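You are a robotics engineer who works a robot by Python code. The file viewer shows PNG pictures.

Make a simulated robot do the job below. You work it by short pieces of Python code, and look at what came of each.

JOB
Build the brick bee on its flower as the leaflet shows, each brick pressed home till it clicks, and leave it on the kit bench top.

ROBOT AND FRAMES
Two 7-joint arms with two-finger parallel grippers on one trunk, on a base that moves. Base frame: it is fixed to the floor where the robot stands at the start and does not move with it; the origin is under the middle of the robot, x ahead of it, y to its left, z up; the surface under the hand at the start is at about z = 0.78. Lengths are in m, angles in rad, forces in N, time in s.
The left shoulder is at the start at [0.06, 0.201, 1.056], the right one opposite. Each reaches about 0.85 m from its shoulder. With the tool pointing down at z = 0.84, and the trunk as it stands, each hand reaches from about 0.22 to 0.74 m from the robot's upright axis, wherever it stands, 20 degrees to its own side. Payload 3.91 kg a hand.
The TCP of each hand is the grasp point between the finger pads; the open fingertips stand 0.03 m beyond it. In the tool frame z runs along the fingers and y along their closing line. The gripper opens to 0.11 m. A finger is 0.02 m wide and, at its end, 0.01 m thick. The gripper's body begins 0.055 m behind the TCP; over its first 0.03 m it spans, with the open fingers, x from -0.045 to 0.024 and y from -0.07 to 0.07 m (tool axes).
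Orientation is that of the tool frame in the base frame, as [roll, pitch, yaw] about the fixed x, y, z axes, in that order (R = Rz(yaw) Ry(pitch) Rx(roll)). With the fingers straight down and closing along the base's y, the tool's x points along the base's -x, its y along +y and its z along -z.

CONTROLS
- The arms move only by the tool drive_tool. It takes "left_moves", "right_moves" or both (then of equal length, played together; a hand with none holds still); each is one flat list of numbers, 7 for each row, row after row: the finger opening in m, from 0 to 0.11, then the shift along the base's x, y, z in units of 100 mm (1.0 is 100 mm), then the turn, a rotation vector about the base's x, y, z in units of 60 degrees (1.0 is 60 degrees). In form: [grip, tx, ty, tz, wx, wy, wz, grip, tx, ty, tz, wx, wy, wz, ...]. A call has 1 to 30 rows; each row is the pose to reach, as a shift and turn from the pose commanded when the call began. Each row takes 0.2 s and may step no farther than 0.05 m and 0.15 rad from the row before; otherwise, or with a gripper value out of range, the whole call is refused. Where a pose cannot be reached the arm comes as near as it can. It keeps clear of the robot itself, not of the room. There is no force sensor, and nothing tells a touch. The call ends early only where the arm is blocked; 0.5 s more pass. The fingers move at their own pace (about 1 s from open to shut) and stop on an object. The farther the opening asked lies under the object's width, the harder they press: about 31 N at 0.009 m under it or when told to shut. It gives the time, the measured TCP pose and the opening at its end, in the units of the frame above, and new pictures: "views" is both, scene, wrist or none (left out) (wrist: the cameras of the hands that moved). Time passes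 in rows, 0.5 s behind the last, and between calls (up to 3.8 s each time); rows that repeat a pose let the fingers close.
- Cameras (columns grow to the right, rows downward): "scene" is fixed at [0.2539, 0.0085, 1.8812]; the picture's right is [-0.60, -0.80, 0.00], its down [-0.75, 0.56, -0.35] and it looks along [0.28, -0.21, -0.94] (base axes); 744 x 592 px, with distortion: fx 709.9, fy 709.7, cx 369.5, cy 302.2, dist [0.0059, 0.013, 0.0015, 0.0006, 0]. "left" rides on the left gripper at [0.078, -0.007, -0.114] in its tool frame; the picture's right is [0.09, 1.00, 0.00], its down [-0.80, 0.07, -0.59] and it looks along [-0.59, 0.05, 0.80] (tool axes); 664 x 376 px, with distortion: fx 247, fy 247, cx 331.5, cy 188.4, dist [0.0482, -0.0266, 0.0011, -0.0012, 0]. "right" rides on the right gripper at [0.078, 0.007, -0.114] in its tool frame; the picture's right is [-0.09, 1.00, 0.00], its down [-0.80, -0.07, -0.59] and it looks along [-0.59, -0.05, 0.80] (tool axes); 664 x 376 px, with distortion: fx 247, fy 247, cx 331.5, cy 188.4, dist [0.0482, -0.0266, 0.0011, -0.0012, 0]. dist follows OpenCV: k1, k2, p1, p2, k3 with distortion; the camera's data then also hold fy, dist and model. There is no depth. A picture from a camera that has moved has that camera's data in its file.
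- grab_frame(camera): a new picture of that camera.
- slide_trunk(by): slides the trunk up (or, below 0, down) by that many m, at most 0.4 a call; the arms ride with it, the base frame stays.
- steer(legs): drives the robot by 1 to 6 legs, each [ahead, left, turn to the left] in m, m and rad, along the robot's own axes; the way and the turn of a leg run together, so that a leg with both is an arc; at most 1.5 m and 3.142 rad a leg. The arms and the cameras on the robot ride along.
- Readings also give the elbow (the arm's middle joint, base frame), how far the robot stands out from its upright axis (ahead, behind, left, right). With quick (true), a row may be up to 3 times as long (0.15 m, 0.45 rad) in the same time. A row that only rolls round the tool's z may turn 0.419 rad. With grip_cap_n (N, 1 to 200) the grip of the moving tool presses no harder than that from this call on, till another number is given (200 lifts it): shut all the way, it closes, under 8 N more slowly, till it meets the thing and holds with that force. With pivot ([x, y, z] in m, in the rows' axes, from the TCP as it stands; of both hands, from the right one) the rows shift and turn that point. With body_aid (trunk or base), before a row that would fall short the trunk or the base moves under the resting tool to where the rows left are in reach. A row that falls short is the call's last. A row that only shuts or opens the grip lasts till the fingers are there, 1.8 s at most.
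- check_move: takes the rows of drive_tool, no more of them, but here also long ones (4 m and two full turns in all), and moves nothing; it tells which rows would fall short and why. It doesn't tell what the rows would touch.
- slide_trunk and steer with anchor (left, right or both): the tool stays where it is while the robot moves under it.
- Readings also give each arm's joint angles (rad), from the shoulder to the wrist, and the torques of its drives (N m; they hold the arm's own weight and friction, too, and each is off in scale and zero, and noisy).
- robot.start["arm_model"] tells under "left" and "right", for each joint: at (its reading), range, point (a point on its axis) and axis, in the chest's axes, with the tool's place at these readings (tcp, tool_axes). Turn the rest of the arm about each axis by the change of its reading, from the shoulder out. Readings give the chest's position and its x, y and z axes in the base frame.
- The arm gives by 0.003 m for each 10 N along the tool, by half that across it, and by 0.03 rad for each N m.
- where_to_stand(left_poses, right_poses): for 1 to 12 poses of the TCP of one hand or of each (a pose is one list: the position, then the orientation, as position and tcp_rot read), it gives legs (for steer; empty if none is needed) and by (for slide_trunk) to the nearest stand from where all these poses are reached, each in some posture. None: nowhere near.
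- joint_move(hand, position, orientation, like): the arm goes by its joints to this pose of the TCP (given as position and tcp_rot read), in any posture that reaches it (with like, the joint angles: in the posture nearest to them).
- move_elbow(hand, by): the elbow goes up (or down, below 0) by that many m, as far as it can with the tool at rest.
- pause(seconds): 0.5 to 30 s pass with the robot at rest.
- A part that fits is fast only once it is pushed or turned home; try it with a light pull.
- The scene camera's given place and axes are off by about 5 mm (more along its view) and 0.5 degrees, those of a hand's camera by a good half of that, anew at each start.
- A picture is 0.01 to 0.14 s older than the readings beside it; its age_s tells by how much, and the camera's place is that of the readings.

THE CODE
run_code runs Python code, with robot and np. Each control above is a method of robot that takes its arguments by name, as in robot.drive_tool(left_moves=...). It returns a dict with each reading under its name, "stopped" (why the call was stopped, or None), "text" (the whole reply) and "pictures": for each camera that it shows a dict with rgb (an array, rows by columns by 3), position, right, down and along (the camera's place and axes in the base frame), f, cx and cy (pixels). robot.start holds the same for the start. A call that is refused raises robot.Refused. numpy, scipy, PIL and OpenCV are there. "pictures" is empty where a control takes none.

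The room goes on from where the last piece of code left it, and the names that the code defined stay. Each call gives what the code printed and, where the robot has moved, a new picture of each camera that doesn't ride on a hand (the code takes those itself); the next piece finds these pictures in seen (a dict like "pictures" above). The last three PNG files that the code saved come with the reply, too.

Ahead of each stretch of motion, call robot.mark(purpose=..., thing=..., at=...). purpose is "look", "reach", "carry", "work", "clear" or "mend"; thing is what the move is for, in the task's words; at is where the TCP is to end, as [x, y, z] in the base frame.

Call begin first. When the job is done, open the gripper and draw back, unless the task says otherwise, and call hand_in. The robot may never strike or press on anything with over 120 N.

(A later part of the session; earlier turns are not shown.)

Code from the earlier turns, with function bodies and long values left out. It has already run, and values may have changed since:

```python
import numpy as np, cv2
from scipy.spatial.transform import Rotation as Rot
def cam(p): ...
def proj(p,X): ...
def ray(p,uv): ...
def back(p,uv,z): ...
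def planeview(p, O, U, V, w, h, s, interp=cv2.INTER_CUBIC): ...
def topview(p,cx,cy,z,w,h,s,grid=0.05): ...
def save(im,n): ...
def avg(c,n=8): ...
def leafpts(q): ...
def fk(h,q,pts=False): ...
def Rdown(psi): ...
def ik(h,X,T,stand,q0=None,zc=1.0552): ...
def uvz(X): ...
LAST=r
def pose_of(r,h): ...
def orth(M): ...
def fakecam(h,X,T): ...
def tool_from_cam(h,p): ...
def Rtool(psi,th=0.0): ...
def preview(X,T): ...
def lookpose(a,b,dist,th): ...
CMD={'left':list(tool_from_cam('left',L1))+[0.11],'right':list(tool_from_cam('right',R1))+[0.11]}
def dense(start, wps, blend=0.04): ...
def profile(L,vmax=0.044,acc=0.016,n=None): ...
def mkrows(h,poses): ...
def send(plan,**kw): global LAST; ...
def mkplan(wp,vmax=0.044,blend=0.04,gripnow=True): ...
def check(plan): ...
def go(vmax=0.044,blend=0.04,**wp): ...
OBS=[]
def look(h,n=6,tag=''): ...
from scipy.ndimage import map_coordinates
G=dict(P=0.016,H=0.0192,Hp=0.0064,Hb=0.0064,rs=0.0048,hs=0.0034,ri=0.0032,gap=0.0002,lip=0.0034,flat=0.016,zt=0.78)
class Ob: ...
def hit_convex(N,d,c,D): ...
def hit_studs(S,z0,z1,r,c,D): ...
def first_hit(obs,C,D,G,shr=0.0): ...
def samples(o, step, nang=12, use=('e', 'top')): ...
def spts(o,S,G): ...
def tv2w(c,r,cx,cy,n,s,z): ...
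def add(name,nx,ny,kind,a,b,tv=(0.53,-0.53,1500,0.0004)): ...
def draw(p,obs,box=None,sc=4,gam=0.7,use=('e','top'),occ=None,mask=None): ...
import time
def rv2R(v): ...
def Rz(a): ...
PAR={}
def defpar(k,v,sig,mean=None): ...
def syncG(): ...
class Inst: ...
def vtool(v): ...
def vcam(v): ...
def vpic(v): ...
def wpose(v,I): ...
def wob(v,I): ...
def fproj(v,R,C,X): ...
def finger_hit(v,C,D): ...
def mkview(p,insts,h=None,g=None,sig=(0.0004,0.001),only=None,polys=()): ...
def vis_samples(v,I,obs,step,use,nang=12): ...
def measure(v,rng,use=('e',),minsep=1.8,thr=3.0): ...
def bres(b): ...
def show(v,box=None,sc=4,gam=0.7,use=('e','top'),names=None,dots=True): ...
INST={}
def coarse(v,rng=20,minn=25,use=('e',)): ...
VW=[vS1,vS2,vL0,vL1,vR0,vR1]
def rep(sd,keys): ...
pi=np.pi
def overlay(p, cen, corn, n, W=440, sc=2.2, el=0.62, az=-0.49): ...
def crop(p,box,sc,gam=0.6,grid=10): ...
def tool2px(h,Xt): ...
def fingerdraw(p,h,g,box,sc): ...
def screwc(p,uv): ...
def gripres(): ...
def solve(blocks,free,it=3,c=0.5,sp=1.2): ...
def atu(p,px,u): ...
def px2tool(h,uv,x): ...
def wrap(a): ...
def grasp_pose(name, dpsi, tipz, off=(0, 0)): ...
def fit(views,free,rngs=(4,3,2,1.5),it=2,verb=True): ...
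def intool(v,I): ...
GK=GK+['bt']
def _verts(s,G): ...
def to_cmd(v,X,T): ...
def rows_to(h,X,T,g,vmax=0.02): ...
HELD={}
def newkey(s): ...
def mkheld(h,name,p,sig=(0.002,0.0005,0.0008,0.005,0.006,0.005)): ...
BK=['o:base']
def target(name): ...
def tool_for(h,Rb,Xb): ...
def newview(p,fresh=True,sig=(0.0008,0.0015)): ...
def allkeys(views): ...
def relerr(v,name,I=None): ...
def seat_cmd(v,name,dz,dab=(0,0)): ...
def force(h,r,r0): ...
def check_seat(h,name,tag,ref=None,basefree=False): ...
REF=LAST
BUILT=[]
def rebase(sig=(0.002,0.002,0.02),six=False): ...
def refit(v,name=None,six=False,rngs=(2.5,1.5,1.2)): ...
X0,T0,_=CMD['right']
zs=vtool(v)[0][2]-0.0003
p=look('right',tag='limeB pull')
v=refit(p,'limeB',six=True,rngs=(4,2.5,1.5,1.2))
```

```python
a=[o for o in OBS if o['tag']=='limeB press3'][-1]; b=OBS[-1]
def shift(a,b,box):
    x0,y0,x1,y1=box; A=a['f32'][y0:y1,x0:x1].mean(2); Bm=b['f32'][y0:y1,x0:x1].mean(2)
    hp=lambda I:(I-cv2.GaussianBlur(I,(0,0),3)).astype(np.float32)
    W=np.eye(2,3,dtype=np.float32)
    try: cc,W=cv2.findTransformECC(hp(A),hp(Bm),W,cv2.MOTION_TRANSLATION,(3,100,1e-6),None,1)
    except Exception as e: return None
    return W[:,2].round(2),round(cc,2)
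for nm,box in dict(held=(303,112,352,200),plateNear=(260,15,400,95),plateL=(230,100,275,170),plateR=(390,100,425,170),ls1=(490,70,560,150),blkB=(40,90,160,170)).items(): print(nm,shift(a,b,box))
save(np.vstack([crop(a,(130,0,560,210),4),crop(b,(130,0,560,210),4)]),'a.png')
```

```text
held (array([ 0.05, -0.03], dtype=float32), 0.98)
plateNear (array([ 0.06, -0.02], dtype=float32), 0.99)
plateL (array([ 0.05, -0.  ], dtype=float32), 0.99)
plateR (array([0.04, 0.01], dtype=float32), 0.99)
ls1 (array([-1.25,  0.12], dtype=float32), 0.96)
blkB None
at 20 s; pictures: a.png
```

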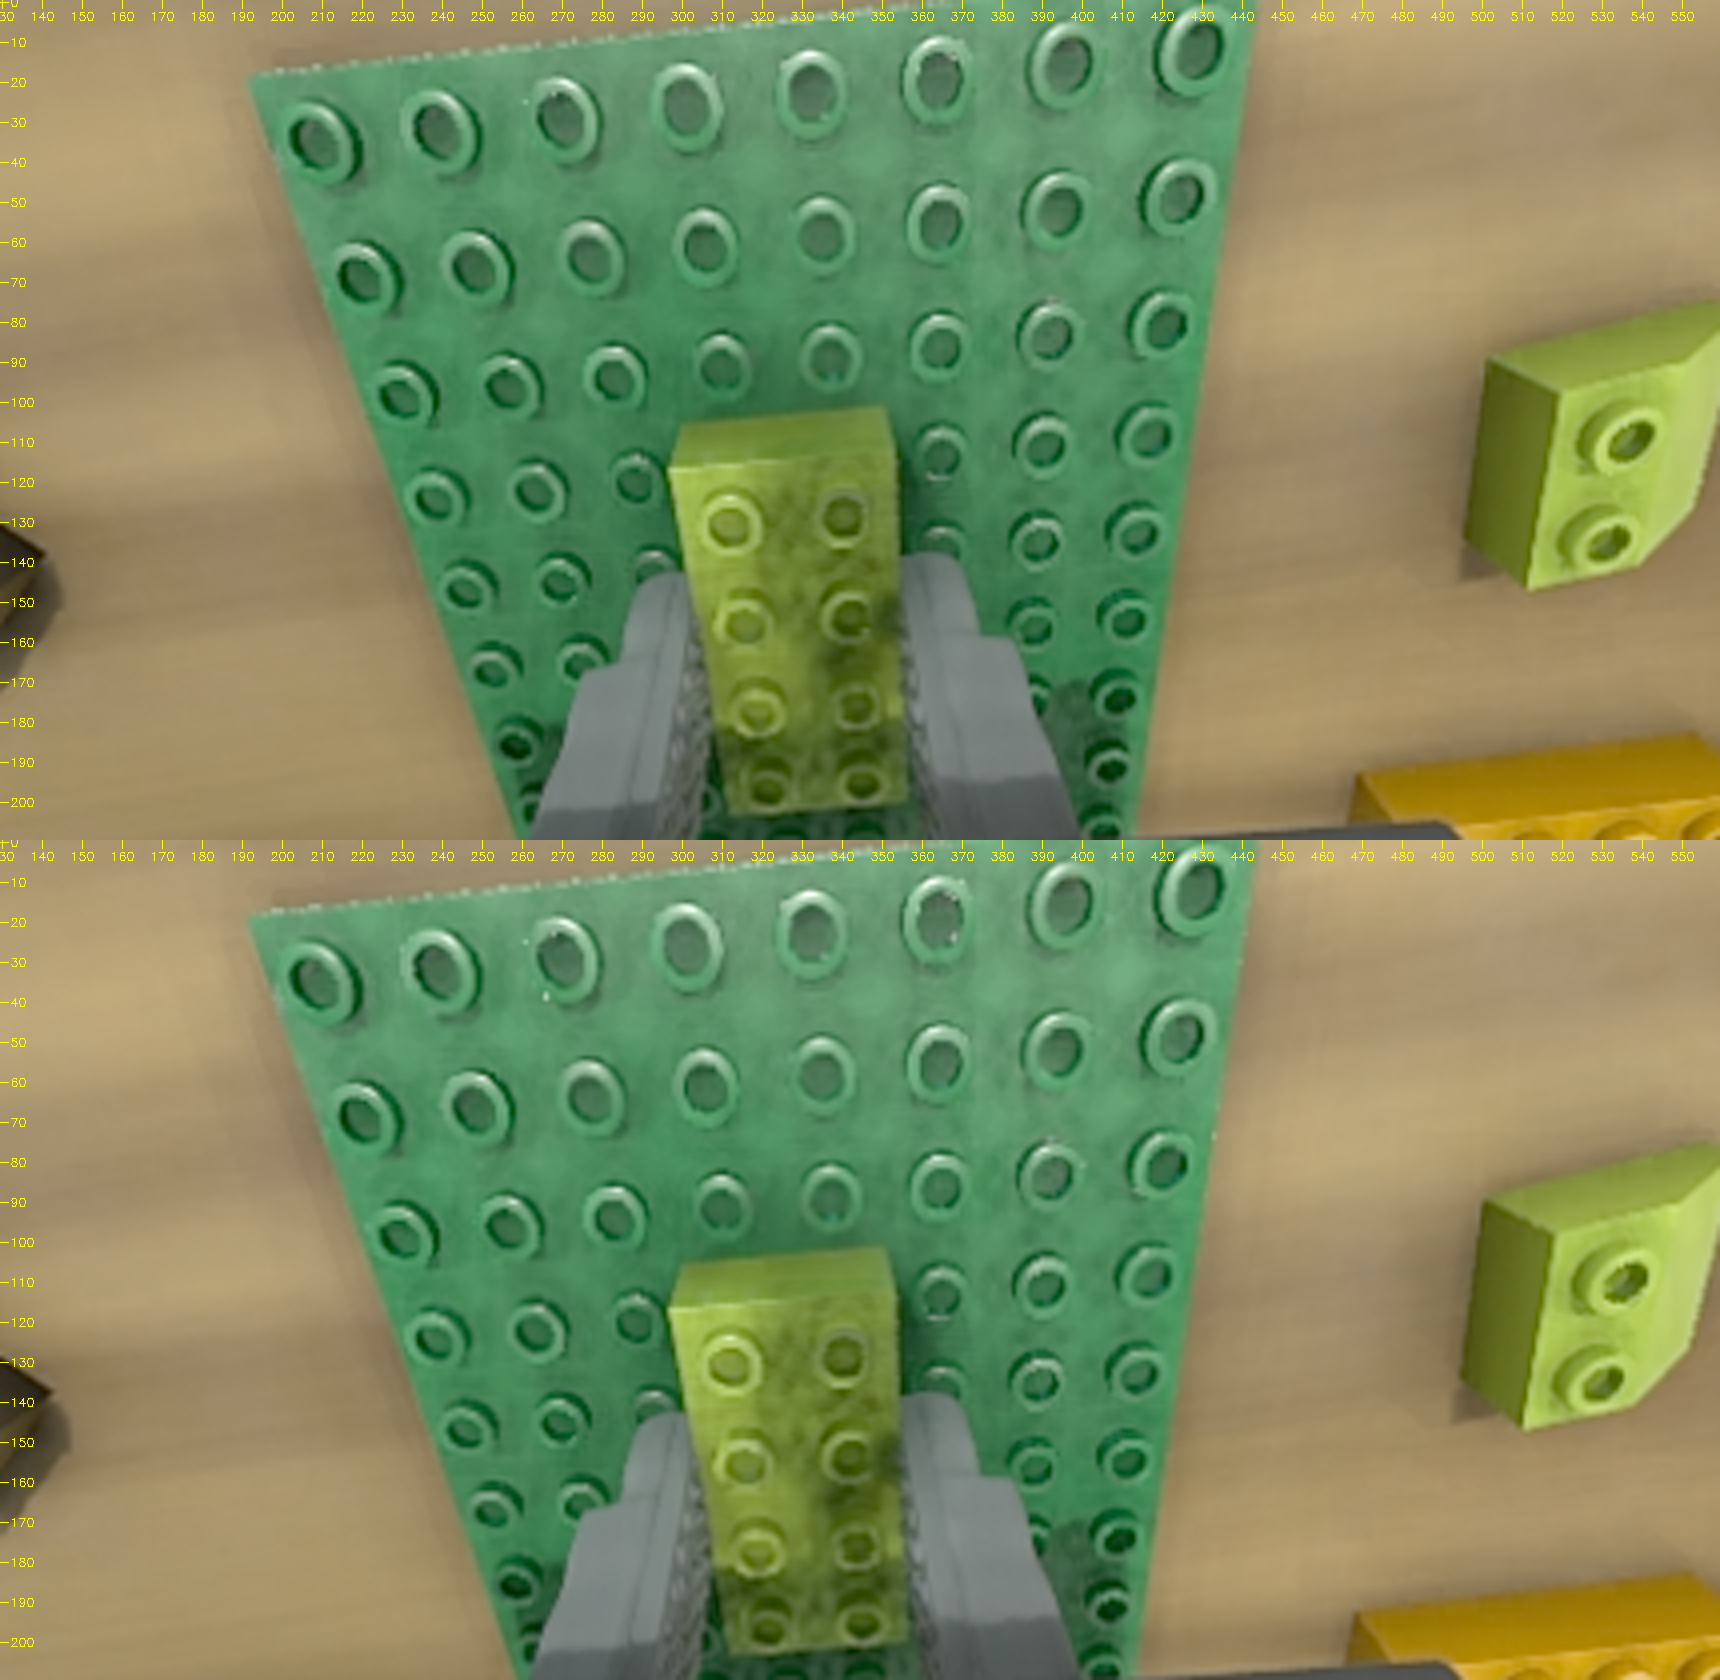

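```python
fr=[v['key'],BK[0],HELD['right'].key]
for i in range(4):
    sd,B=fit([v],fr,(1.5,1.5),verb=False); relerr(v,'limeB'); print((PAR[BK[0]]*1e3).round(2))
def bstat(B,name):
    for b in B:
        if b['I'].ob.name==name: r=bres(b); print(name,[(t,int((b['S'][:,0]==t).sum()),float(np.median(r[b['S'][:,0]==t]).round(2)),float(np.median(abs(r[b['S'][:,0]==t])).round(2))) for t in(0,1,2) if (b['S'][:,0]==t).any()])
bstat(B,'base')
b=[b for b in B if b['I'].ob.name=='base'][0]; r=bres(b)
for t in(1,2):
    print(t,[float(np.median(r[(b['S'][:,0]==t)&(np.abs(b['S'][:,3]-a)<0.01)]).round(2)) for a in np.arange(12)*2*pi/12])
save(show(v,(230,0,400,120),10,use=('e','top','in')),'a.png')
```

```text
limeB rel. to seat (a,b,z) mm [-0.37  0.02  0.68] mrad [ 0.3  1.8 -0.6]
[ 542.86 -155.43 -439.24    0.55   -3.7     2.58]
limeB rel. to seat (a,b,z) mm [-0.29  0.01  0.65] mrad [ 0.   1.2 -1. ]
[ 542.78 -155.38 -438.81    0.57   -3.17    3.07]
limeB rel. to seat (a,b,z) mm [-0.18  0.01  0.64] mrad [-0.8 -1.  -1.2]
[ 542.67 -155.33 -438.68    0.59   -1.53    4.68]
limeB rel. to seat (a,b,z) mm [0.02 0.05 0.59] mrad [-1.1 -4.2  0.2]
[ 5.4246e+02 -1.5527e+02 -4.4001e+02  6.4000e-01  1.5000e-01  7.4400e+00]
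base [(0, 318, -0.0, 0.15), (1, 445, 0.05, 0.2), (2, 442, -0.14, 0.22)]
1 [0.01, 0.02, 0.02, 0.12, 0.05, 0.04, 0.05, 0.06, 0.06, 0.09, 0.09, 0.17]
2 [-0.21, -0.18, -0.25, -0.07, -0.02, -0.18, -0.17, -0.01, -0.1, -0.18, -0.18, -0.17]
at 20 s; pictures: a.png
```

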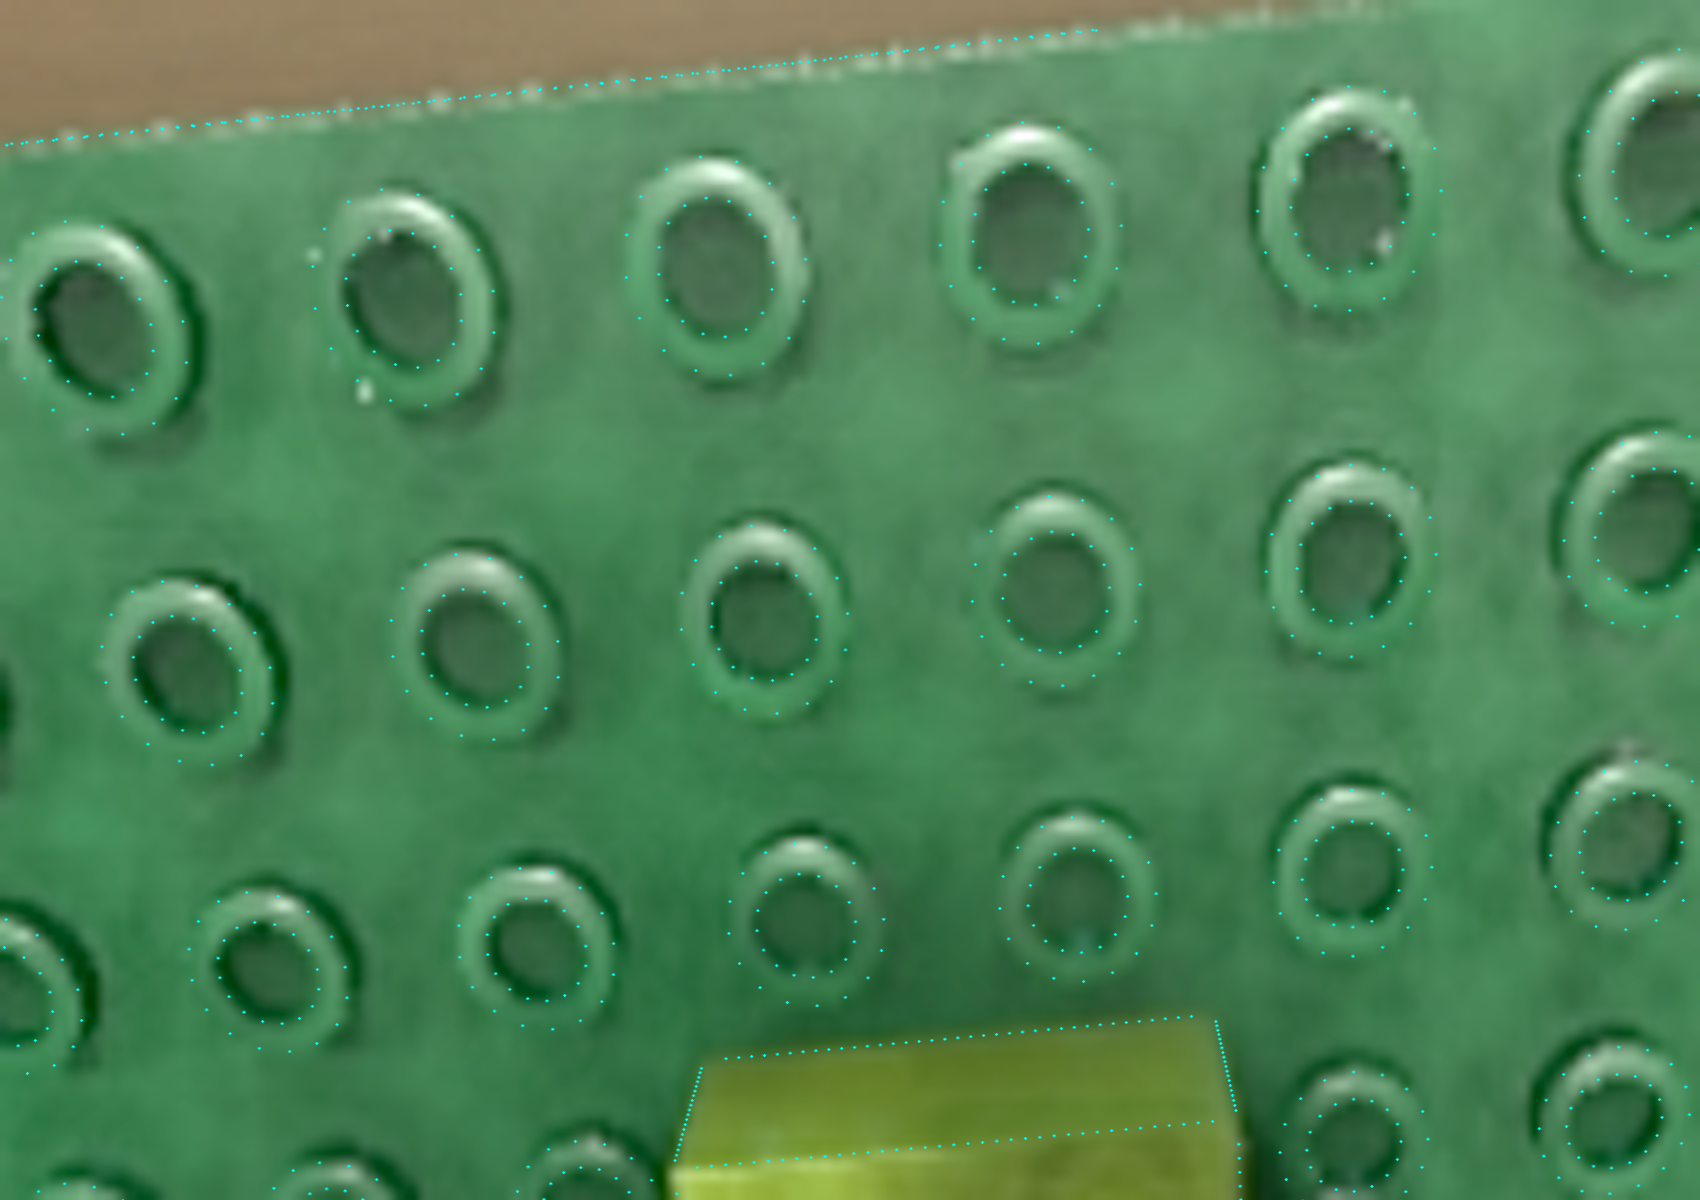

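```python
def measure(v,rng,use=('e',),minsep=1.8,thr=2.0):
    obs=[wob(v,I) for I in v['insts']]; R,C=vcam(v); blocks=[]; per=[]
    for I,o in zip(v['insts'],obs):
        if v['only'] is not None and I.ob.name not in v['only']: continue
        dist=np.linalg.norm(o.X-C); step=max(0.0012,1.6*dist/v['f'])
        us=use if dist<0.32 else ('e',)
        S,uv,tg=vis_samples(v,I,obs,step,us)
        if len(S)>=4: per.append((I,S,uv,tg))
    if not per: return []
    from scipy.spatial import cKDTree
    alluv=np.vstack([p_[2][p_[1][:,0]==0] for p_ in per]); alltg=np.vstack([p_[3][p_[1][:,0]==0] for p_ in per]); tree=cKDTree(alluv)
    for I,S,uv,tg in per:
        n=np.c_[-tg[:,1],tg[:,0]]; ss=np.arange(-rng-1,rng+1.01,0.25); prof=0; ty=S[:,0]
        for a in(-0.8,0,0.8):
            q=uv[:,None]+n[:,None]*ss[None,:,None]+a*tg[:,None]*np.where(ty==0,1,0.5)[:,None,None]
            prof=prof+np.stack([map_coordinates(v['img'][...,c],[q[...,1],q[...,0]],order=1,mode='nearest') for c in range(3)],-1)/3
        dp=prof[:,4:]-prof[:,:-4]; s2=ss[2:-2]; lum=dp.sum(2)/np.sqrt(3); chro=dp-dp.mean(2,keepdims=True)
        gr=np.where((ty==0)[:,None],np.sqrt(0.6*lum**2+1.6*(chro**2).sum(2)),np.maximum(lum*np.where(ty==2,1,-1)[:,None],0))
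        gr=(gr[:,:-2]+2*gr[:,1:-1]+gr[:,2:])/4; s2=s2[1:-1]
        pk=(gr[:,1:-1]>=gr[:,:-2])&(gr[:,1:-1]>gr[:,2:]); sc=np.where(pk,gr[:,1:-1]*np.exp(-0.5*(s2[1:-1]/(0.7*rng))**2),0)
        k=sc.argmax(1)+1; i=np.arange(len(k)); a,b,c=gr[i,k-1],gr[i,k],gr[i,k+1]
        off=s2[k]+0.25*0.5*(a-c)/np.minimum(a-2*b+c,-1e-6)
        ok=(sc.max(1)>0)&(b>thr); w=np.clip(b/22,0,1)*np.where(ty==0,1,0.8)
        if I.ob.name.startswith('blk'): w=w*np.where(ty==0,1,0.5)
        dd,jj=tree.query(uv,min(8,len(alluv))); jj=jj.reshape(len(uv),-1); d=alluv[jj]-uv[:,None]; dn=np.abs((d*n[:,None]).sum(2)); dt=np.abs((d*tg[:,None]).sum(2))
        near=((dn>0.35)&(dn<minsep)&(dt<1.2)&(np.abs((tg[:,None]*alltg[jj]).sum(2))>0.85)).any(1); w=w*np.where(near,0.3,1)
        if ok.sum()>=4: blocks.append(dict(v=v,I=I,S=S[ok],n=n[ok],q=(uv+n*off[:,None])[ok],w=w[ok]))
    return blocks
def fit(views,free,rngs=(4,3,2,1.5),it=2,verb=True):
    for rng in rngs:
        B=[b for v in views for b in measure(v,rng,v.get('use',('e',)))]
        sd=solve(B,free,it,c=max(0.45,rng*0.35))
    if verb:
        for v in views:
            r=np.concatenate([bres(b) for b in B if b['v'] is v]+[[0]]); print(v['key'],v['h'],v.get('tag',''),len(r),'med|r| %.2f'%np.median(abs(r)),(PAR[v['key']]*1e3).round(2))
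    return sd,B
def _pose(s):
    q=PAR[s.key]
    if s.mode=='held': return rv2R(q[3:])@s.R0,q[:3]
    R=Rz(q[2]); X=np.array([q[0],q[1],G['zt']])
    if len(q)==6: X[2]+=q[3]; R=rv2R([q[4],q[5],0])@R
    if s.mode=='model':
        a,b,nH,nP,yw=s.loc; l=np.array([a*G['P'],b*G['P'],0.0064+nH*G['H']+nP*G['Hp']]); Rl=Rz(yw)
        if s.dev: d=PAR[s.dev]; l=l+d[:3]; Rl=rv2R(d[3:])@Rl
        X=X+R@l; R=R@Rl
    return R,X
Inst.pose=_pose
defpar('Hb',0.0061,4e-4); syncG()
RN=(3.5,2.5,2,1.5,1.5)
def refit(p,name=None,six=False,rngs=RN,quiet=False):
    old=PAR[BK[0]].copy(); rebase(six=six); w=newview(p); h=w['h']
    fr=[w['key'],BK[0]]+([HELD[h].key] if h in HELD else [])
    sd,B=fit([w],fr,rngs); w['B']=B; print('base moved mm,mrad',((PAR[BK[0]][:3]-old[:3])*1e3).round(2),(PAR[BK[0]][3:]*1e3).round(2),'held',(PAR[HELD[h].key]*1e3).round(2) if h in HELD else '')
    if name: w['err']=relerr(w,name)
    return w
t0=time.time()
for tag,six in(('limeB over',False),('limeB at studs',False),('limeB z0',False),('limeB press',False),('limeB press3',False),('limeB press3',True),('limeB pull',True)):
    v=refit([o for o in OBS if o['tag']==tag][-1],'limeB',six=six)
    if not six and tag in('limeB press3',): VW.append(v)
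print(time.time()-t0)
```

```text
v20 right limeB over 2860 med|r| 0.18 [ 0.08  0.22 -0.49 -1.45 -0.05 -1.08]
base moved mm,mrad [ 0.82  0.19 -5.19] [] held [ 2.000e-02 -2.400e-01  3.694e+01  3.060e+00  2.500e-01 -3.250e+00]
limeB rel. to seat (a,b,z) mm [-0.81  0.51  9.97] mrad [-3.1  0.9 -3.2]
v21 right limeB at studs 2762 med|r| 0.18 [ 0.12  0.96 -0.53 -1.47 -1.11  0.88]
base moved mm,mrad [0.04 0.07 0.03] [] held [ 1.000e-02 -2.500e-01  3.693e+01  3.330e+00 -3.400e-01 -3.140e+00]
limeB rel. to seat (a,b,z) mm [ 0.07 -0.72  4.32] mrad [-3.8  1.1 -3.6]
v22 right limeB z0 2744 med|r| 0.18 [ 0.36  0.51  0.08  0.21 -0.78  0.76]
base moved mm,mrad [-0.47 -0.4   4.2 ] [] held [ 2.000e-02 -2.700e-01  3.692e+01  3.560e+00 -6.300e-01 -3.130e+00]
limeB rel. to seat (a,b,z) mm [-0.01  0.06  3.33] mrad [-3.3 -0.6 -0.7]
v23 right limeB press 2733 med|r| 0.19 [ 0.03  0.77 -0.17 -1.    0.37 -1.57]
base moved mm,mrad [-0.02 -0.06  0.19] [] held [ 2.000e-02 -2.700e-01  3.692e+01  3.740e+00 -6.200e-01 -2.990e+00]
limeB rel. to seat (a,b,z) mm [-0.01  0.08  2.78] mrad [-3.9 -1.4 -0.7]
v24 right limeB press3 2700 med|r| 0.18 [-0.77  1.15 -0.29 -0.65 -0.37 -1.12]
base moved mm,mrad [ 0.04  0.05 -0.14] [] held [ 0.   -0.29 36.9   4.   -0.74 -3.31]
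limeB rel. to seat (a,b,z) mm [0.03 0.06 0.08] mrad [-3.7 -0.9 -0. ]
v25 right limeB press3 2696 med|r| 0.18 [-0.75  1.17 -0.3  -0.69 -0.1  -1.17]
base moved mm,mrad [-0.    0.04 -0.12] [-0.16  0.06  4.32] held [ 0.   -0.29 36.9   4.23 -0.85 -3.46]
limeB rel. to seat (a,b,z) mm [0.02 0.03 0.23] mrad [-2.3 -4.7  0.2]
v26 right limeB pull 2703 med|r| 0.18 [ 0.36  0.81 -1.09 -1.57 -0.54  1.18]
base moved mm,mrad [-0.42  0.11  0.95] [ 1.03 -0.21  7.  ] held [-0.   -0.27 36.91  4.38 -1.17 -3.39]
limeB rel. to seat (a,b,z) mm [0.03 0.02 0.22] mrad [-2.6 -5.1  0.1]
11.030588150024414
at 20 s; pictures: none, as the robot has not moved
```

```python
def hold(h,n): return [tuple(CMD[h])]*n
def release(h,name,dz,gopen):
    X0,T0,g=CMD[h]; X=X0-[0,0,dz]
    robot.mark(purpose='clear',thing='let go of '+LABEL[name],at=(X+[0,0,0.03]).round(3).tolist())
    send({h:([(X,T0,g)] if abs(dz)>1e-5 else [])+[(X,T0,gopen)]})
    HELD.pop(h); BUILT.append(name); rebase()
LABEL=dict(limeB='the lime 2x4 brick (step 2)',ls1='the first lime slope (step 2)',ls2='the second lime slope (step 2)',limeA='the lime 2x4 brick (step 3)',pinkP='the pink 4x6 plate (step 3)',
 orange='the orange 2x4 brick (step 4)',p4R='the first long pink slope (step 4)',p4L='the second long pink slope (step 4)',p2L='the first small pink slope (step 5)',p2R='the second small pink slope (step 5)',
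 blkA='the black 2x4 brick (step 6)',blkP='the black 2x8 plate (step 6)',blkB='the black 2x4 brick (step 7)',yelA='the first yellow 2x4 brick (step 7)',yelB='the second yellow 2x4 brick (step 7)',
 blkS='the black slope (step 8)',blk22='the black 2x2 brick (step 8)',w4='a white wing plate',w3='a white wing plate',w1='a white wing plate',w2='a white wing plate',yelS='the yellow slope (step 11)',yelC='the yellow 2x4 brick (step 11)')
BIAS={'left':np.array([-0.0012,0.0015,0.001]),'right':np.array([-0.0015,0.0014,0.0002])}
GR=dict(ls1=(-pi/2,0.007,(0,-0.0015)),ls2=(pi/2,0.007,(0,-0.0015)),limeA=(0,0.007,(0,0)))
def hover(h,name,dz=0.035):
    X,T=grasp_pose(name,*GR[name]); return X+[0,0,dz]-BIAS[h],T
release('right','limeB',0.0018,0.046)
X0,T0,_=CMD['right']; XR,TR=hover('right','limeA'); XL,TL=hover('left','ls1')
pr=mkplan({'right':[(X0+[0,0,0.05],T0,0.046),(XR+[0,0,0.01],TR,0.05),(XR,TR,0.05)]},blend=0.025)['right']
pl=mkplan({'left':[(XL+[0,0,0.02],TL,0.05),(XL,TL,0.05)]},blend=0.02)['left']
pl=hold('left',4)+pl; n=max(len(pl),len(pr)); pl+=[pl[-1]]*(n-len(pl)); pr+=[pr[-1]]*(n-len(pr)); plan={'left':pl,'right':pr}; print(n)
c=check(plan)
robot.mark(purpose='reach',thing=LABEL['ls1']+'; right hand to '+LABEL['limeA'],at=grasp_pose('ls1',*GR['ls1'])[0].round(3).tolist())
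if 'every row is in reach' in c['text']: r=send(plan)
pl_=look('left',tag='ls1 hover'); pr_=look('right',tag='limeA hover')
vl=refit(pl_); vr=newview(pr_); fit([vr],[vr['key']],RN)
save(np.vstack([show(vl,(0,0,664,230),2.6),show(vr,(0,0,664,230),2.6)]),'a.png')
```

```text
19
every row is in reach
left t 26.0 camX [ 0.5821 -0.0344  0.8504] cam-cmd mm [-1.77  2.17  0.61] mrad [ 1.3 -0.3  4.2] read-cmd [-2.6  0.4  1.6] g 0.0498
right t 26.0 camX [ 0.7521 -0.4435  0.8504] cam-cmd mm [-1.92  1.07 -0.22] mrad [-1.7  3.7  1.4] read-cmd [-2.1  0.3 -1.4] g 0.0502
v27 left ls1 hover 1086 med|r| 0.18 [-0.78 -0.59  0.43 -0.48  0.16 -1.41]
base moved mm,mrad [-0.42  1.43 -1.07] [] held 
v28 right limeA hover 1359 med|r| 0.19 [ 0.11  0.39 -0.33  0.45 -0.12 -1.06]
at 26 s; pictures: scene, a.png
```

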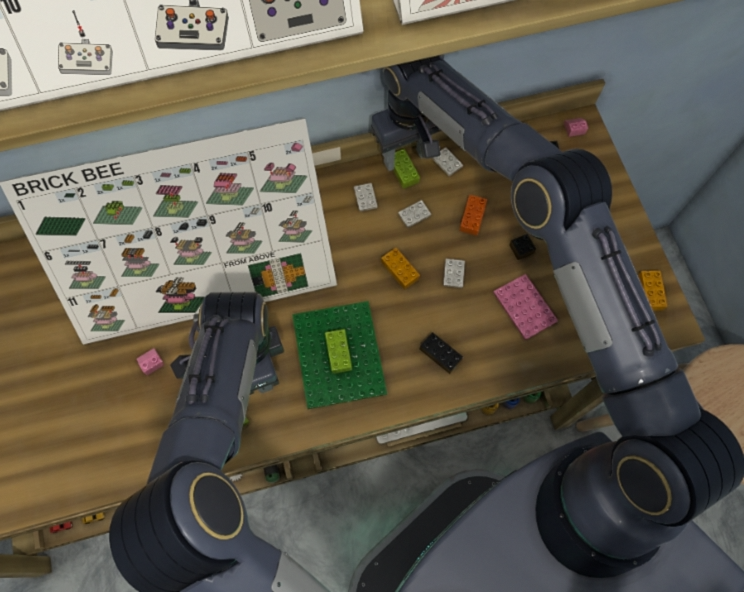

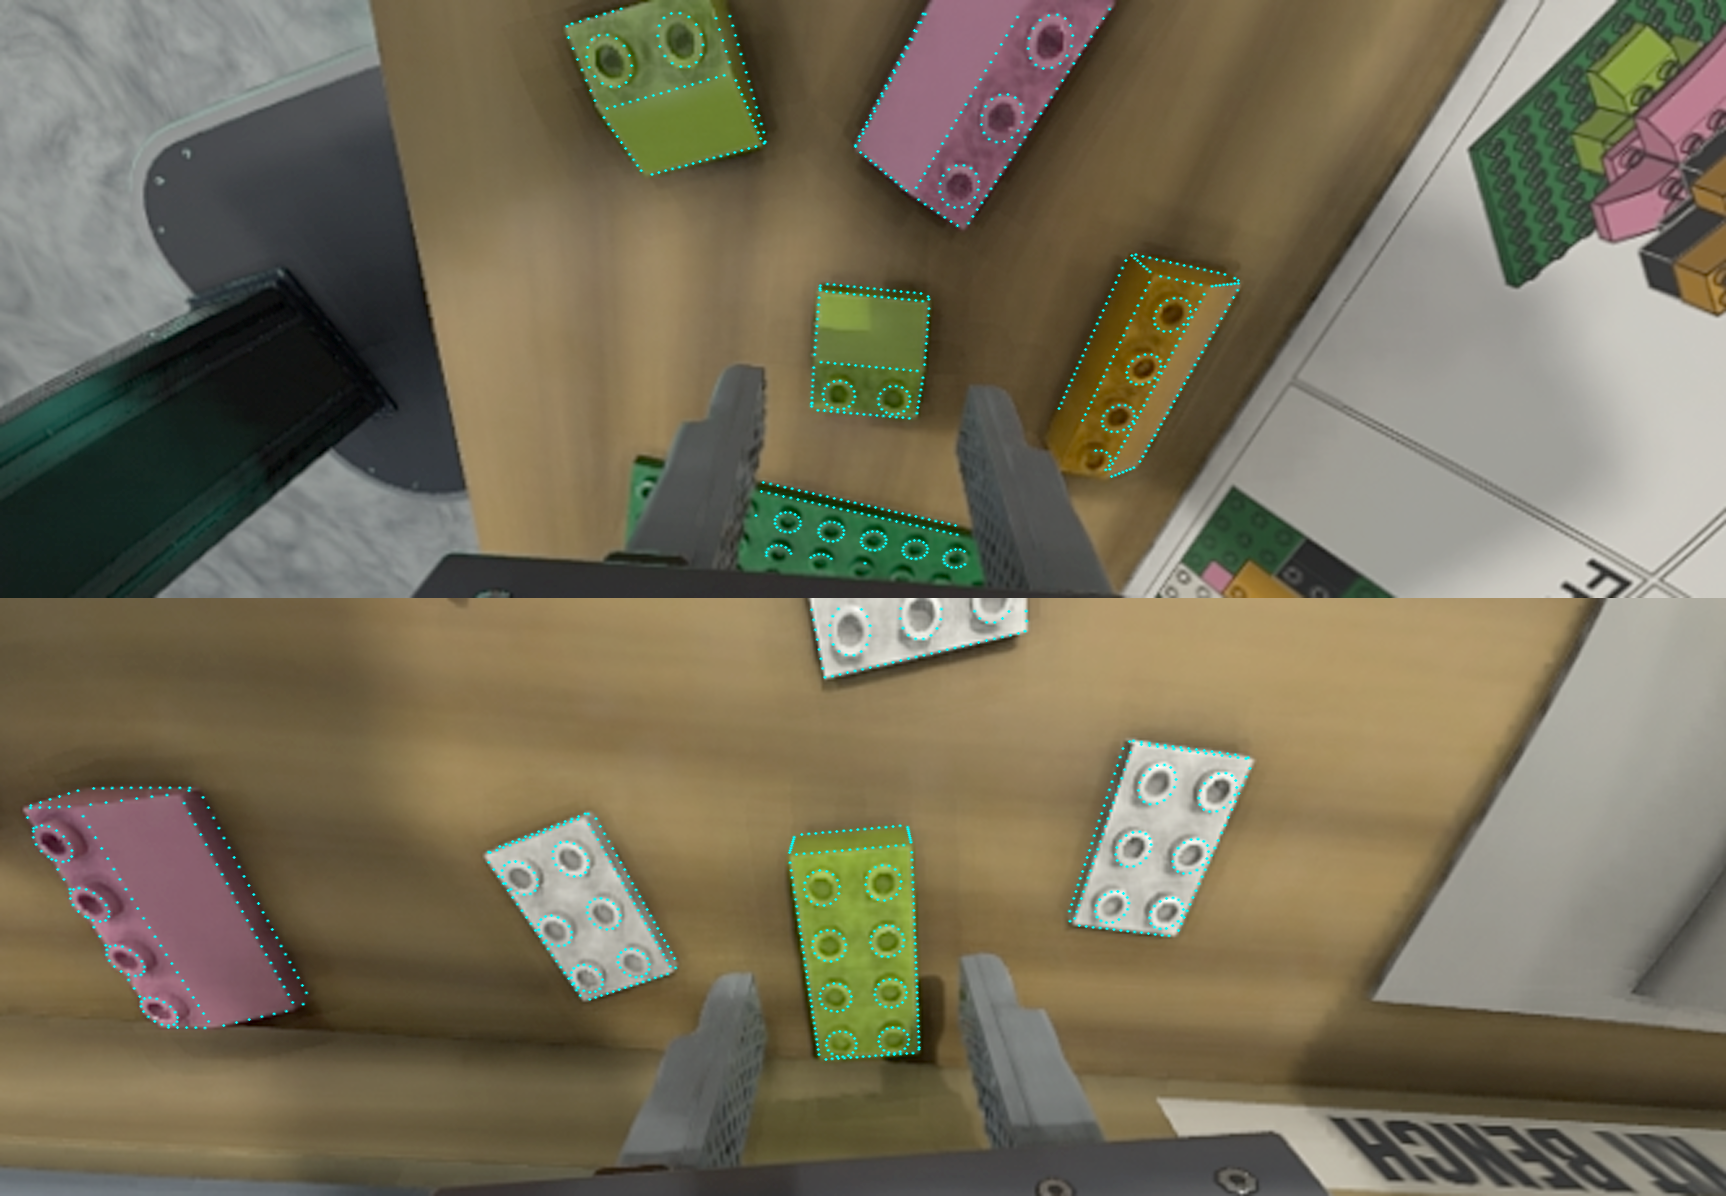

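```python
def sceneview(only=None):
    p=look('scene'); w=mkview(p,list(INST.values()),'scene',only=only); return w
vs=sceneview(['base','limeB']); VW+=[vl,vr,vs]
def bundle(rngs=(2,1.5)):
    t0=time.time(); sd,B=fit(VW,allkeys(VW)+['he:left','he:right','he:scene','fing','screw']+GK,rngs,it=2,verb=False)
    print('bundle',len(VW),round(time.time()-t0)); print({k:round(G[k]*1e3,2) for k in GK}); rep(sd,['he:left','he:right',BK[0]])
bundle()
for w in VW[2:]: print(w['key'],w['h'],w.get('tag'),(PAR[w['key']]*1e3).round(2))
for w,n in((vl,'ls1'),(vr,'limeA')):
    X,T=grasp_pose(n,*GR[n]); Xc,Tc=to_cmd(w,X,T); print(n,((Xc-CMD[w['h']][0])*1e3).round(2),Rot.from_matrix(Tc@CMD[w['h']][1].T).as_rotvec().round(4))
```

```text
bundle 13 12
{'P': 16.0, 'H': 19.2, 'Hp': 6.4, 'Hb': 6.14, 'rs': 4.58, 'hs': 3.78, 'ri': 2.93, 'gap': 0.19, 'lip': 6.59, 'flat': 15.85, 'zt': 778.64, 'bt': 0.42}
he:left [ 4.17 -2.19 -2.12 -3.61 -0.15 -9.  ] +- [0.27 0.2  0.33 0.97 1.24 1.09]
he:right [ 2.48  0.05 -3.79 -5.05  0.36 -3.99] +- [0.23 0.14 0.31 0.62 0.83 0.93]
base#31 [ 542.47 -154.14 -440.54] +- [0.38 0.33 2.89]
v3 left None [ 0.43 -0.22  1.08 -0.68 -0.1   0.18]
v4 left None [-0.38  0.31  1.   -0.2   0.83  1.12]
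v5 right None [-0.31  0.71  0.05 -0.04  0.3   0.1 ]
v6 right None [-0.19  0.08 -0.73  0.42 -0.42  1.12]
v9 right limeB hover [-0.05 -0.67 -0.64  0.39  0.98  0.42]
v10 right limeB held [ 0.38 -0.67 -0.25  0.63 -0.59 -0.77]
v11 right limeB over [ 0.35  0.15 -0.49 -1.29 -0.15 -0.73]
v24 right limeB press3 [-0.5   1.05 -0.29 -0.44 -0.53 -0.72]
v27 left ls1 hover [-0.32 -0.52  0.57 -0.48  0.08 -0.55]
v28 right limeA hover [ 0.31  0.14 -0.3   0.33 -0.09 -0.25]
v29 scene  [0. 0. 0. 0. 0. 0.]
ls1 [  1.27  -0.21 -35.33] [-0.0008  0.0002 -0.0014]
limeA [  0.46  -0.14 -34.42] [ 0.0014 -0.0036 -0.0015]
at 26 s; pictures: none, as the robot has not moved
```

```python
def grasp_rows(v,name,gopen,z=None):
    X,T=grasp_pose(name,*GR[name]); Xc,Tc=to_cmd(v,X,T); X0=CMD[v['h']][0]; out=[]
    for f,fz in((0.6,0.22),(1,0.58),(1,0.87),(1,1)):
        out.append((np.r_[X0[:2]+f*(Xc-X0)[:2],X0[2]+fz*(Xc-X0)[2]],Tc,gopen))
    return out+[(Xc,Tc,0.0)]
def after_grasp(h,name):
    p=look(h,tag=name+' held'); v=mkheld(h,name,p); sd,B=fit([v],[v['key'],HELD[h].key],RN); print('held',(PAR[HELD[h].key]*1e3).round(2))
    BIAS[h]=0.5*BIAS[h]+0.5*(vtool(v)[0]-CMD[h][0]); return v
def over(h,name,dz,dab=(0,0)):
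    Rb,Xb=target(name); X,T=tool_for(h,Rb,Xb+Rz(PAR[BK[0]][2])@[dab[0],dab[1],dz]); return X-BIAS[h],T
def mark_carry(h,name): robot.mark(purpose='carry',thing=LABEL[name],at=tool_for(h,*target(name))[0].round(3).tolist())
r=send({'left':grasp_rows(vl,'ls1',0.046),'right':grasp_rows(vr,'limeA',0.046)})
vl=after_grasp('left','ls1'); vr=after_grasp('right','limeA'); vrA=vr
save(np.hstack([show(vl,(250,70,410,220),5.5),show(vr,(250,70,410,220),5.5)]),'a.png')
assert 0.028<LAST['left_gripper_width']<0.033
X0,T0,_=CMD['left']; X1,T1=over('left','ls1',0.018,(0,0.008)); X2,T2=over('left','ls1',0.007,(0,0.0018))
mark_carry('left','ls1')
r=go(left=[(np.r_[X0[:2],X1[2]+0.004],T0,0),(X1,T1,0),(X2,T2,0)],blend=0.015,vmax=0.03); REF=LAST
v=refit(look('left',tag='ls1 over'),'ls1')
save(show(v,(130,0,530,230),4.4),'b.png')
```

```text
left t 28.3 camX [ 0.5834 -0.0346  0.8164] cam-cmd mm [-1.74  2.2   1.93] mrad [-0.6 -1.9  3.5] read-cmd [-2.8  1.   2.3] g 0.0308
v30 left ls1 held 945 med|r| 0.15 [-0.84 -0.11  0.06  0.17  0.49  0.48]
held [ 1.170e+00 -2.000e-02  3.821e+01 -2.300e-01  1.070e+00 -1.400e-01]
right t 28.3 camX [ 0.752  -0.4441  0.8161] cam-cmd mm [-2.5   0.64 -0.03] mrad [ 2.  -0.5  2.3] read-cmd [-2.5 -0.8  1.3] g 0.0303
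v31 right limeA held 1260 med|r| 0.16 [ 0.49 -0.07 -0.78 -0.53  0.04  0.64]
held [-0.49 -0.16 36.84 -0.05  3.27  1.28]
left t 30.1 camX [ 0.5568 -0.1237  0.8298] cam-cmd mm [-1.51  2.74  1.02] mrad [3.5 1.5 2.1] read-cmd [-2.6  1.3  1.4] g 0.0308
v32 left ls1 over 1380 med|r| 0.18 [-1.08 -0.71 -0.01  0.12  1.09  0.51]
base moved mm,mrad [-0.08 -0.03 -1.59] [] held [ 1.210e+00 -6.000e-02  3.815e+01  2.000e-02  1.300e+00 -9.400e-01]
ls1 rel. to seat (a,b,z) mm [-0.92  1.89  6.56] mrad [2.4 4.1 5. ]
at 30 s; pictures: scene, a.png, b.png
```

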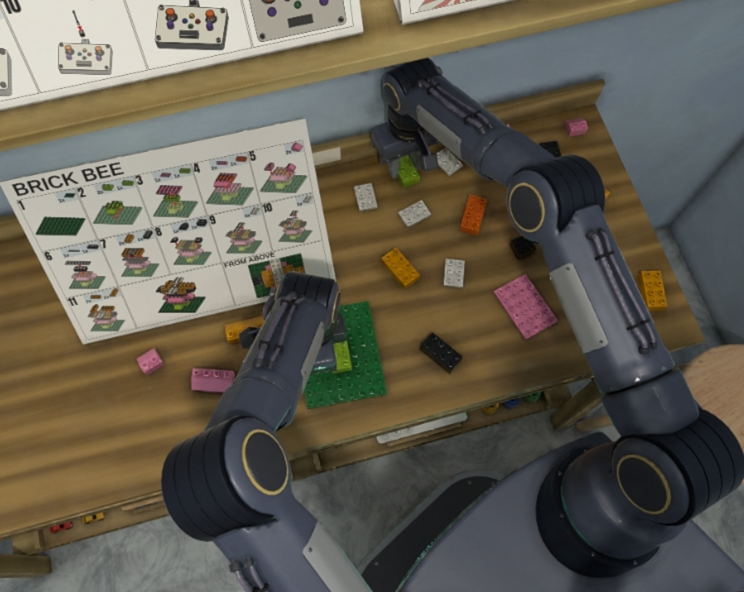

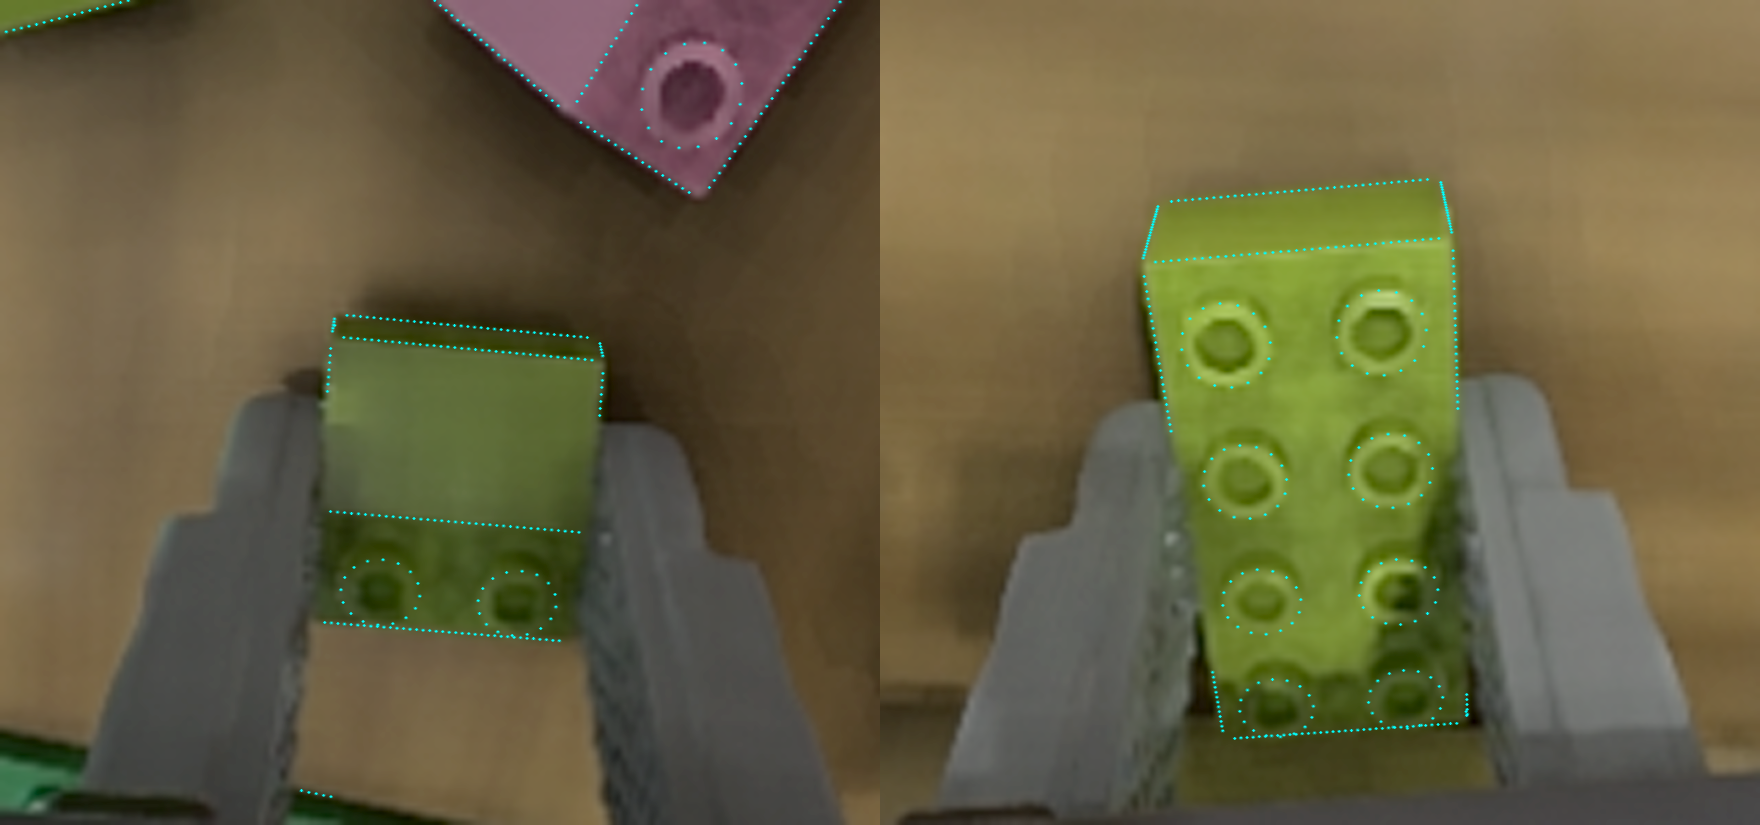

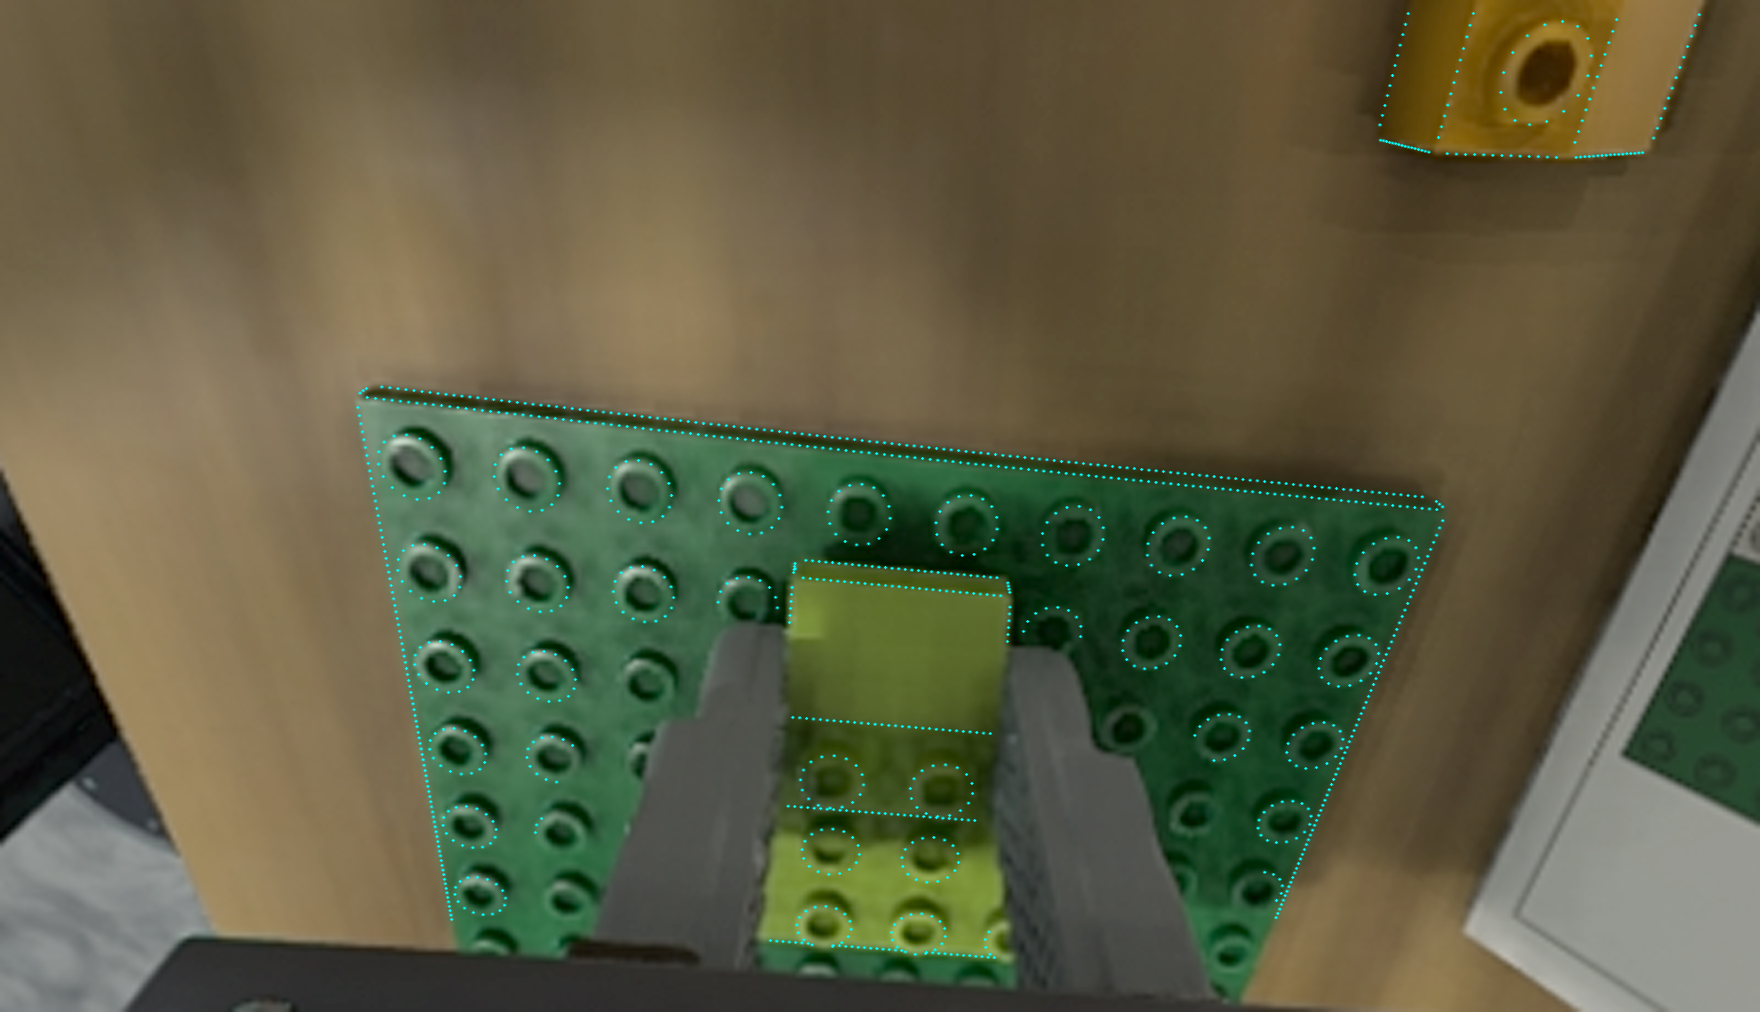

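```python
def insert(v,name,depth,dab=(0,0),z1=0.0052):
    h=v['h']; Xs,Tc=seat_cmd(v,name,0.0,dab); X0=CMD[h][0]; g=CMD[h][2]
    robot.mark(purpose='work',thing='press home '+LABEL[name],at=tool_for(h,*target(name))[0].round(3).tolist())
    zs=[min(z1,X0[2]-Xs[2]),0.004,0.0025]+list(np.linspace(0.0025,-depth,max(2,int(np.ceil((0.0025+depth)/0.0028))+1))[1:])
    SEAT[h]=Xs.copy(); return send({h:[(Xs+[0,0,z],Tc,g) for z in zs]})
SEAT={}
def pressmore(h,dz,dxy=(0,0)):
    X0,T0,g=CMD[h]; n=max(2,int(np.ceil(abs(dz)/0.0025)))
    return send({h:[(X0+np.r_[dxy[0],dxy[1],-dz]*(i+1)/n,T0,g) for i in range(n)]})
def status(h,name,tag,six=False):
    v=refit(look(h,tag=name+' '+tag),name,six=six); print('over-command mm',((vtool(v)[0]-CMD[h][0]-BIAS[h])*1e3).round(1),'F',force(h,LAST,REF)[0]); return v
insert(v,'ls1',0.0025,(0,0.0002))
v=status('left','ls1','press')
```

```text
left t 31.3 camX [ 0.5568 -0.127   0.8265] cam-cmd mm [-1.5   1.14  6.77] mrad [ 7.4  0.2 -1.5] read-cmd [-2.8  0.9  7.3] g 0.0308
v33 left ls1 press 1356 med|r| 0.18 [-0.33  0.79  0.49 -0.01  0.86  1.02]
base moved mm,mrad [-0.01  0.07 -0.26] [] held [ 1.23 -0.08 38.12  0.29  1.63 -1.68]
ls1 rel. to seat (a,b,z) mm [0.74 0.55 3.8 ] mrad [ 4.3  0.5 -2.1]
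over-command mm [0.1 0.1 5.8] F [-2.4  1.8 13.3]
at 31 s; pictures: scene
```

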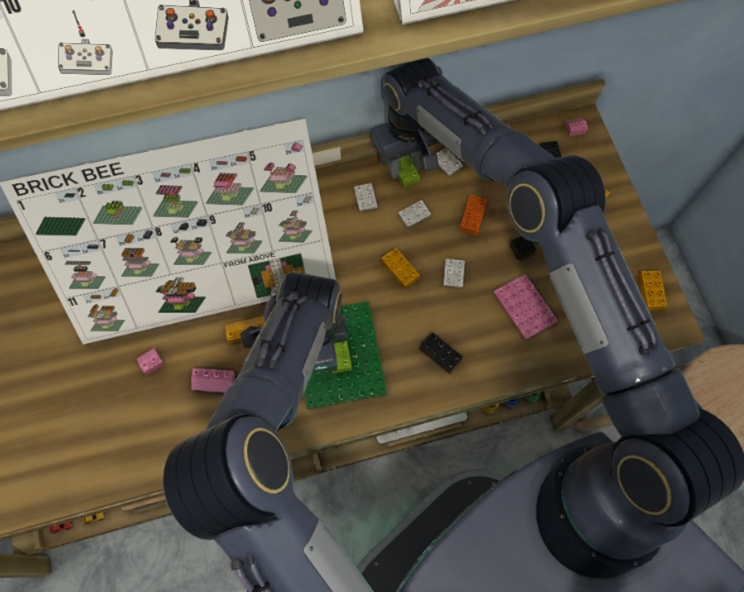

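```python
h='left'; X0,T0,g=CMD[h]; Rm=Rz(PAR[BK[0]][2]); Xs=SEAT[h]; d=Rm@[-0.0006,-0.0004,0]
r=send({h:[(Xs+[0,0,0.0012],T0,g),(Xs+[0,0,0.0033],T0,g),(Xs+d+[0,0,0.0033],T0,g),(Xs+d+[0,0,0.0022],T0,g)]})
v=status('left','ls1','slide')
```

```text
left t 32.3 camX [ 0.5559 -0.1263  0.8268] cam-cmd mm [-1.71  2.    2.41] mrad [ 1.1 -0.4 -0.1] read-cmd [-2.6  1.5  2.3] g 0.0308
v34 left ls1 slide 1360 med|r| 0.17 [ 0.19  0.39 -0.13  0.41  0.69  0.37]
base moved mm,mrad [ 0.46  0.21 -0.19] [] held [ 1.24 -0.09 38.07  0.49  1.97 -2.24]
ls1 rel. to seat (a,b,z) mm [-0.    0.14  3.55] mrad [-0.2 -2.5 -0.7]
over-command mm [0.4 0.6 0.8] F [-0.4 -0.1  1.3]
at 32 s; pictures: scene
```

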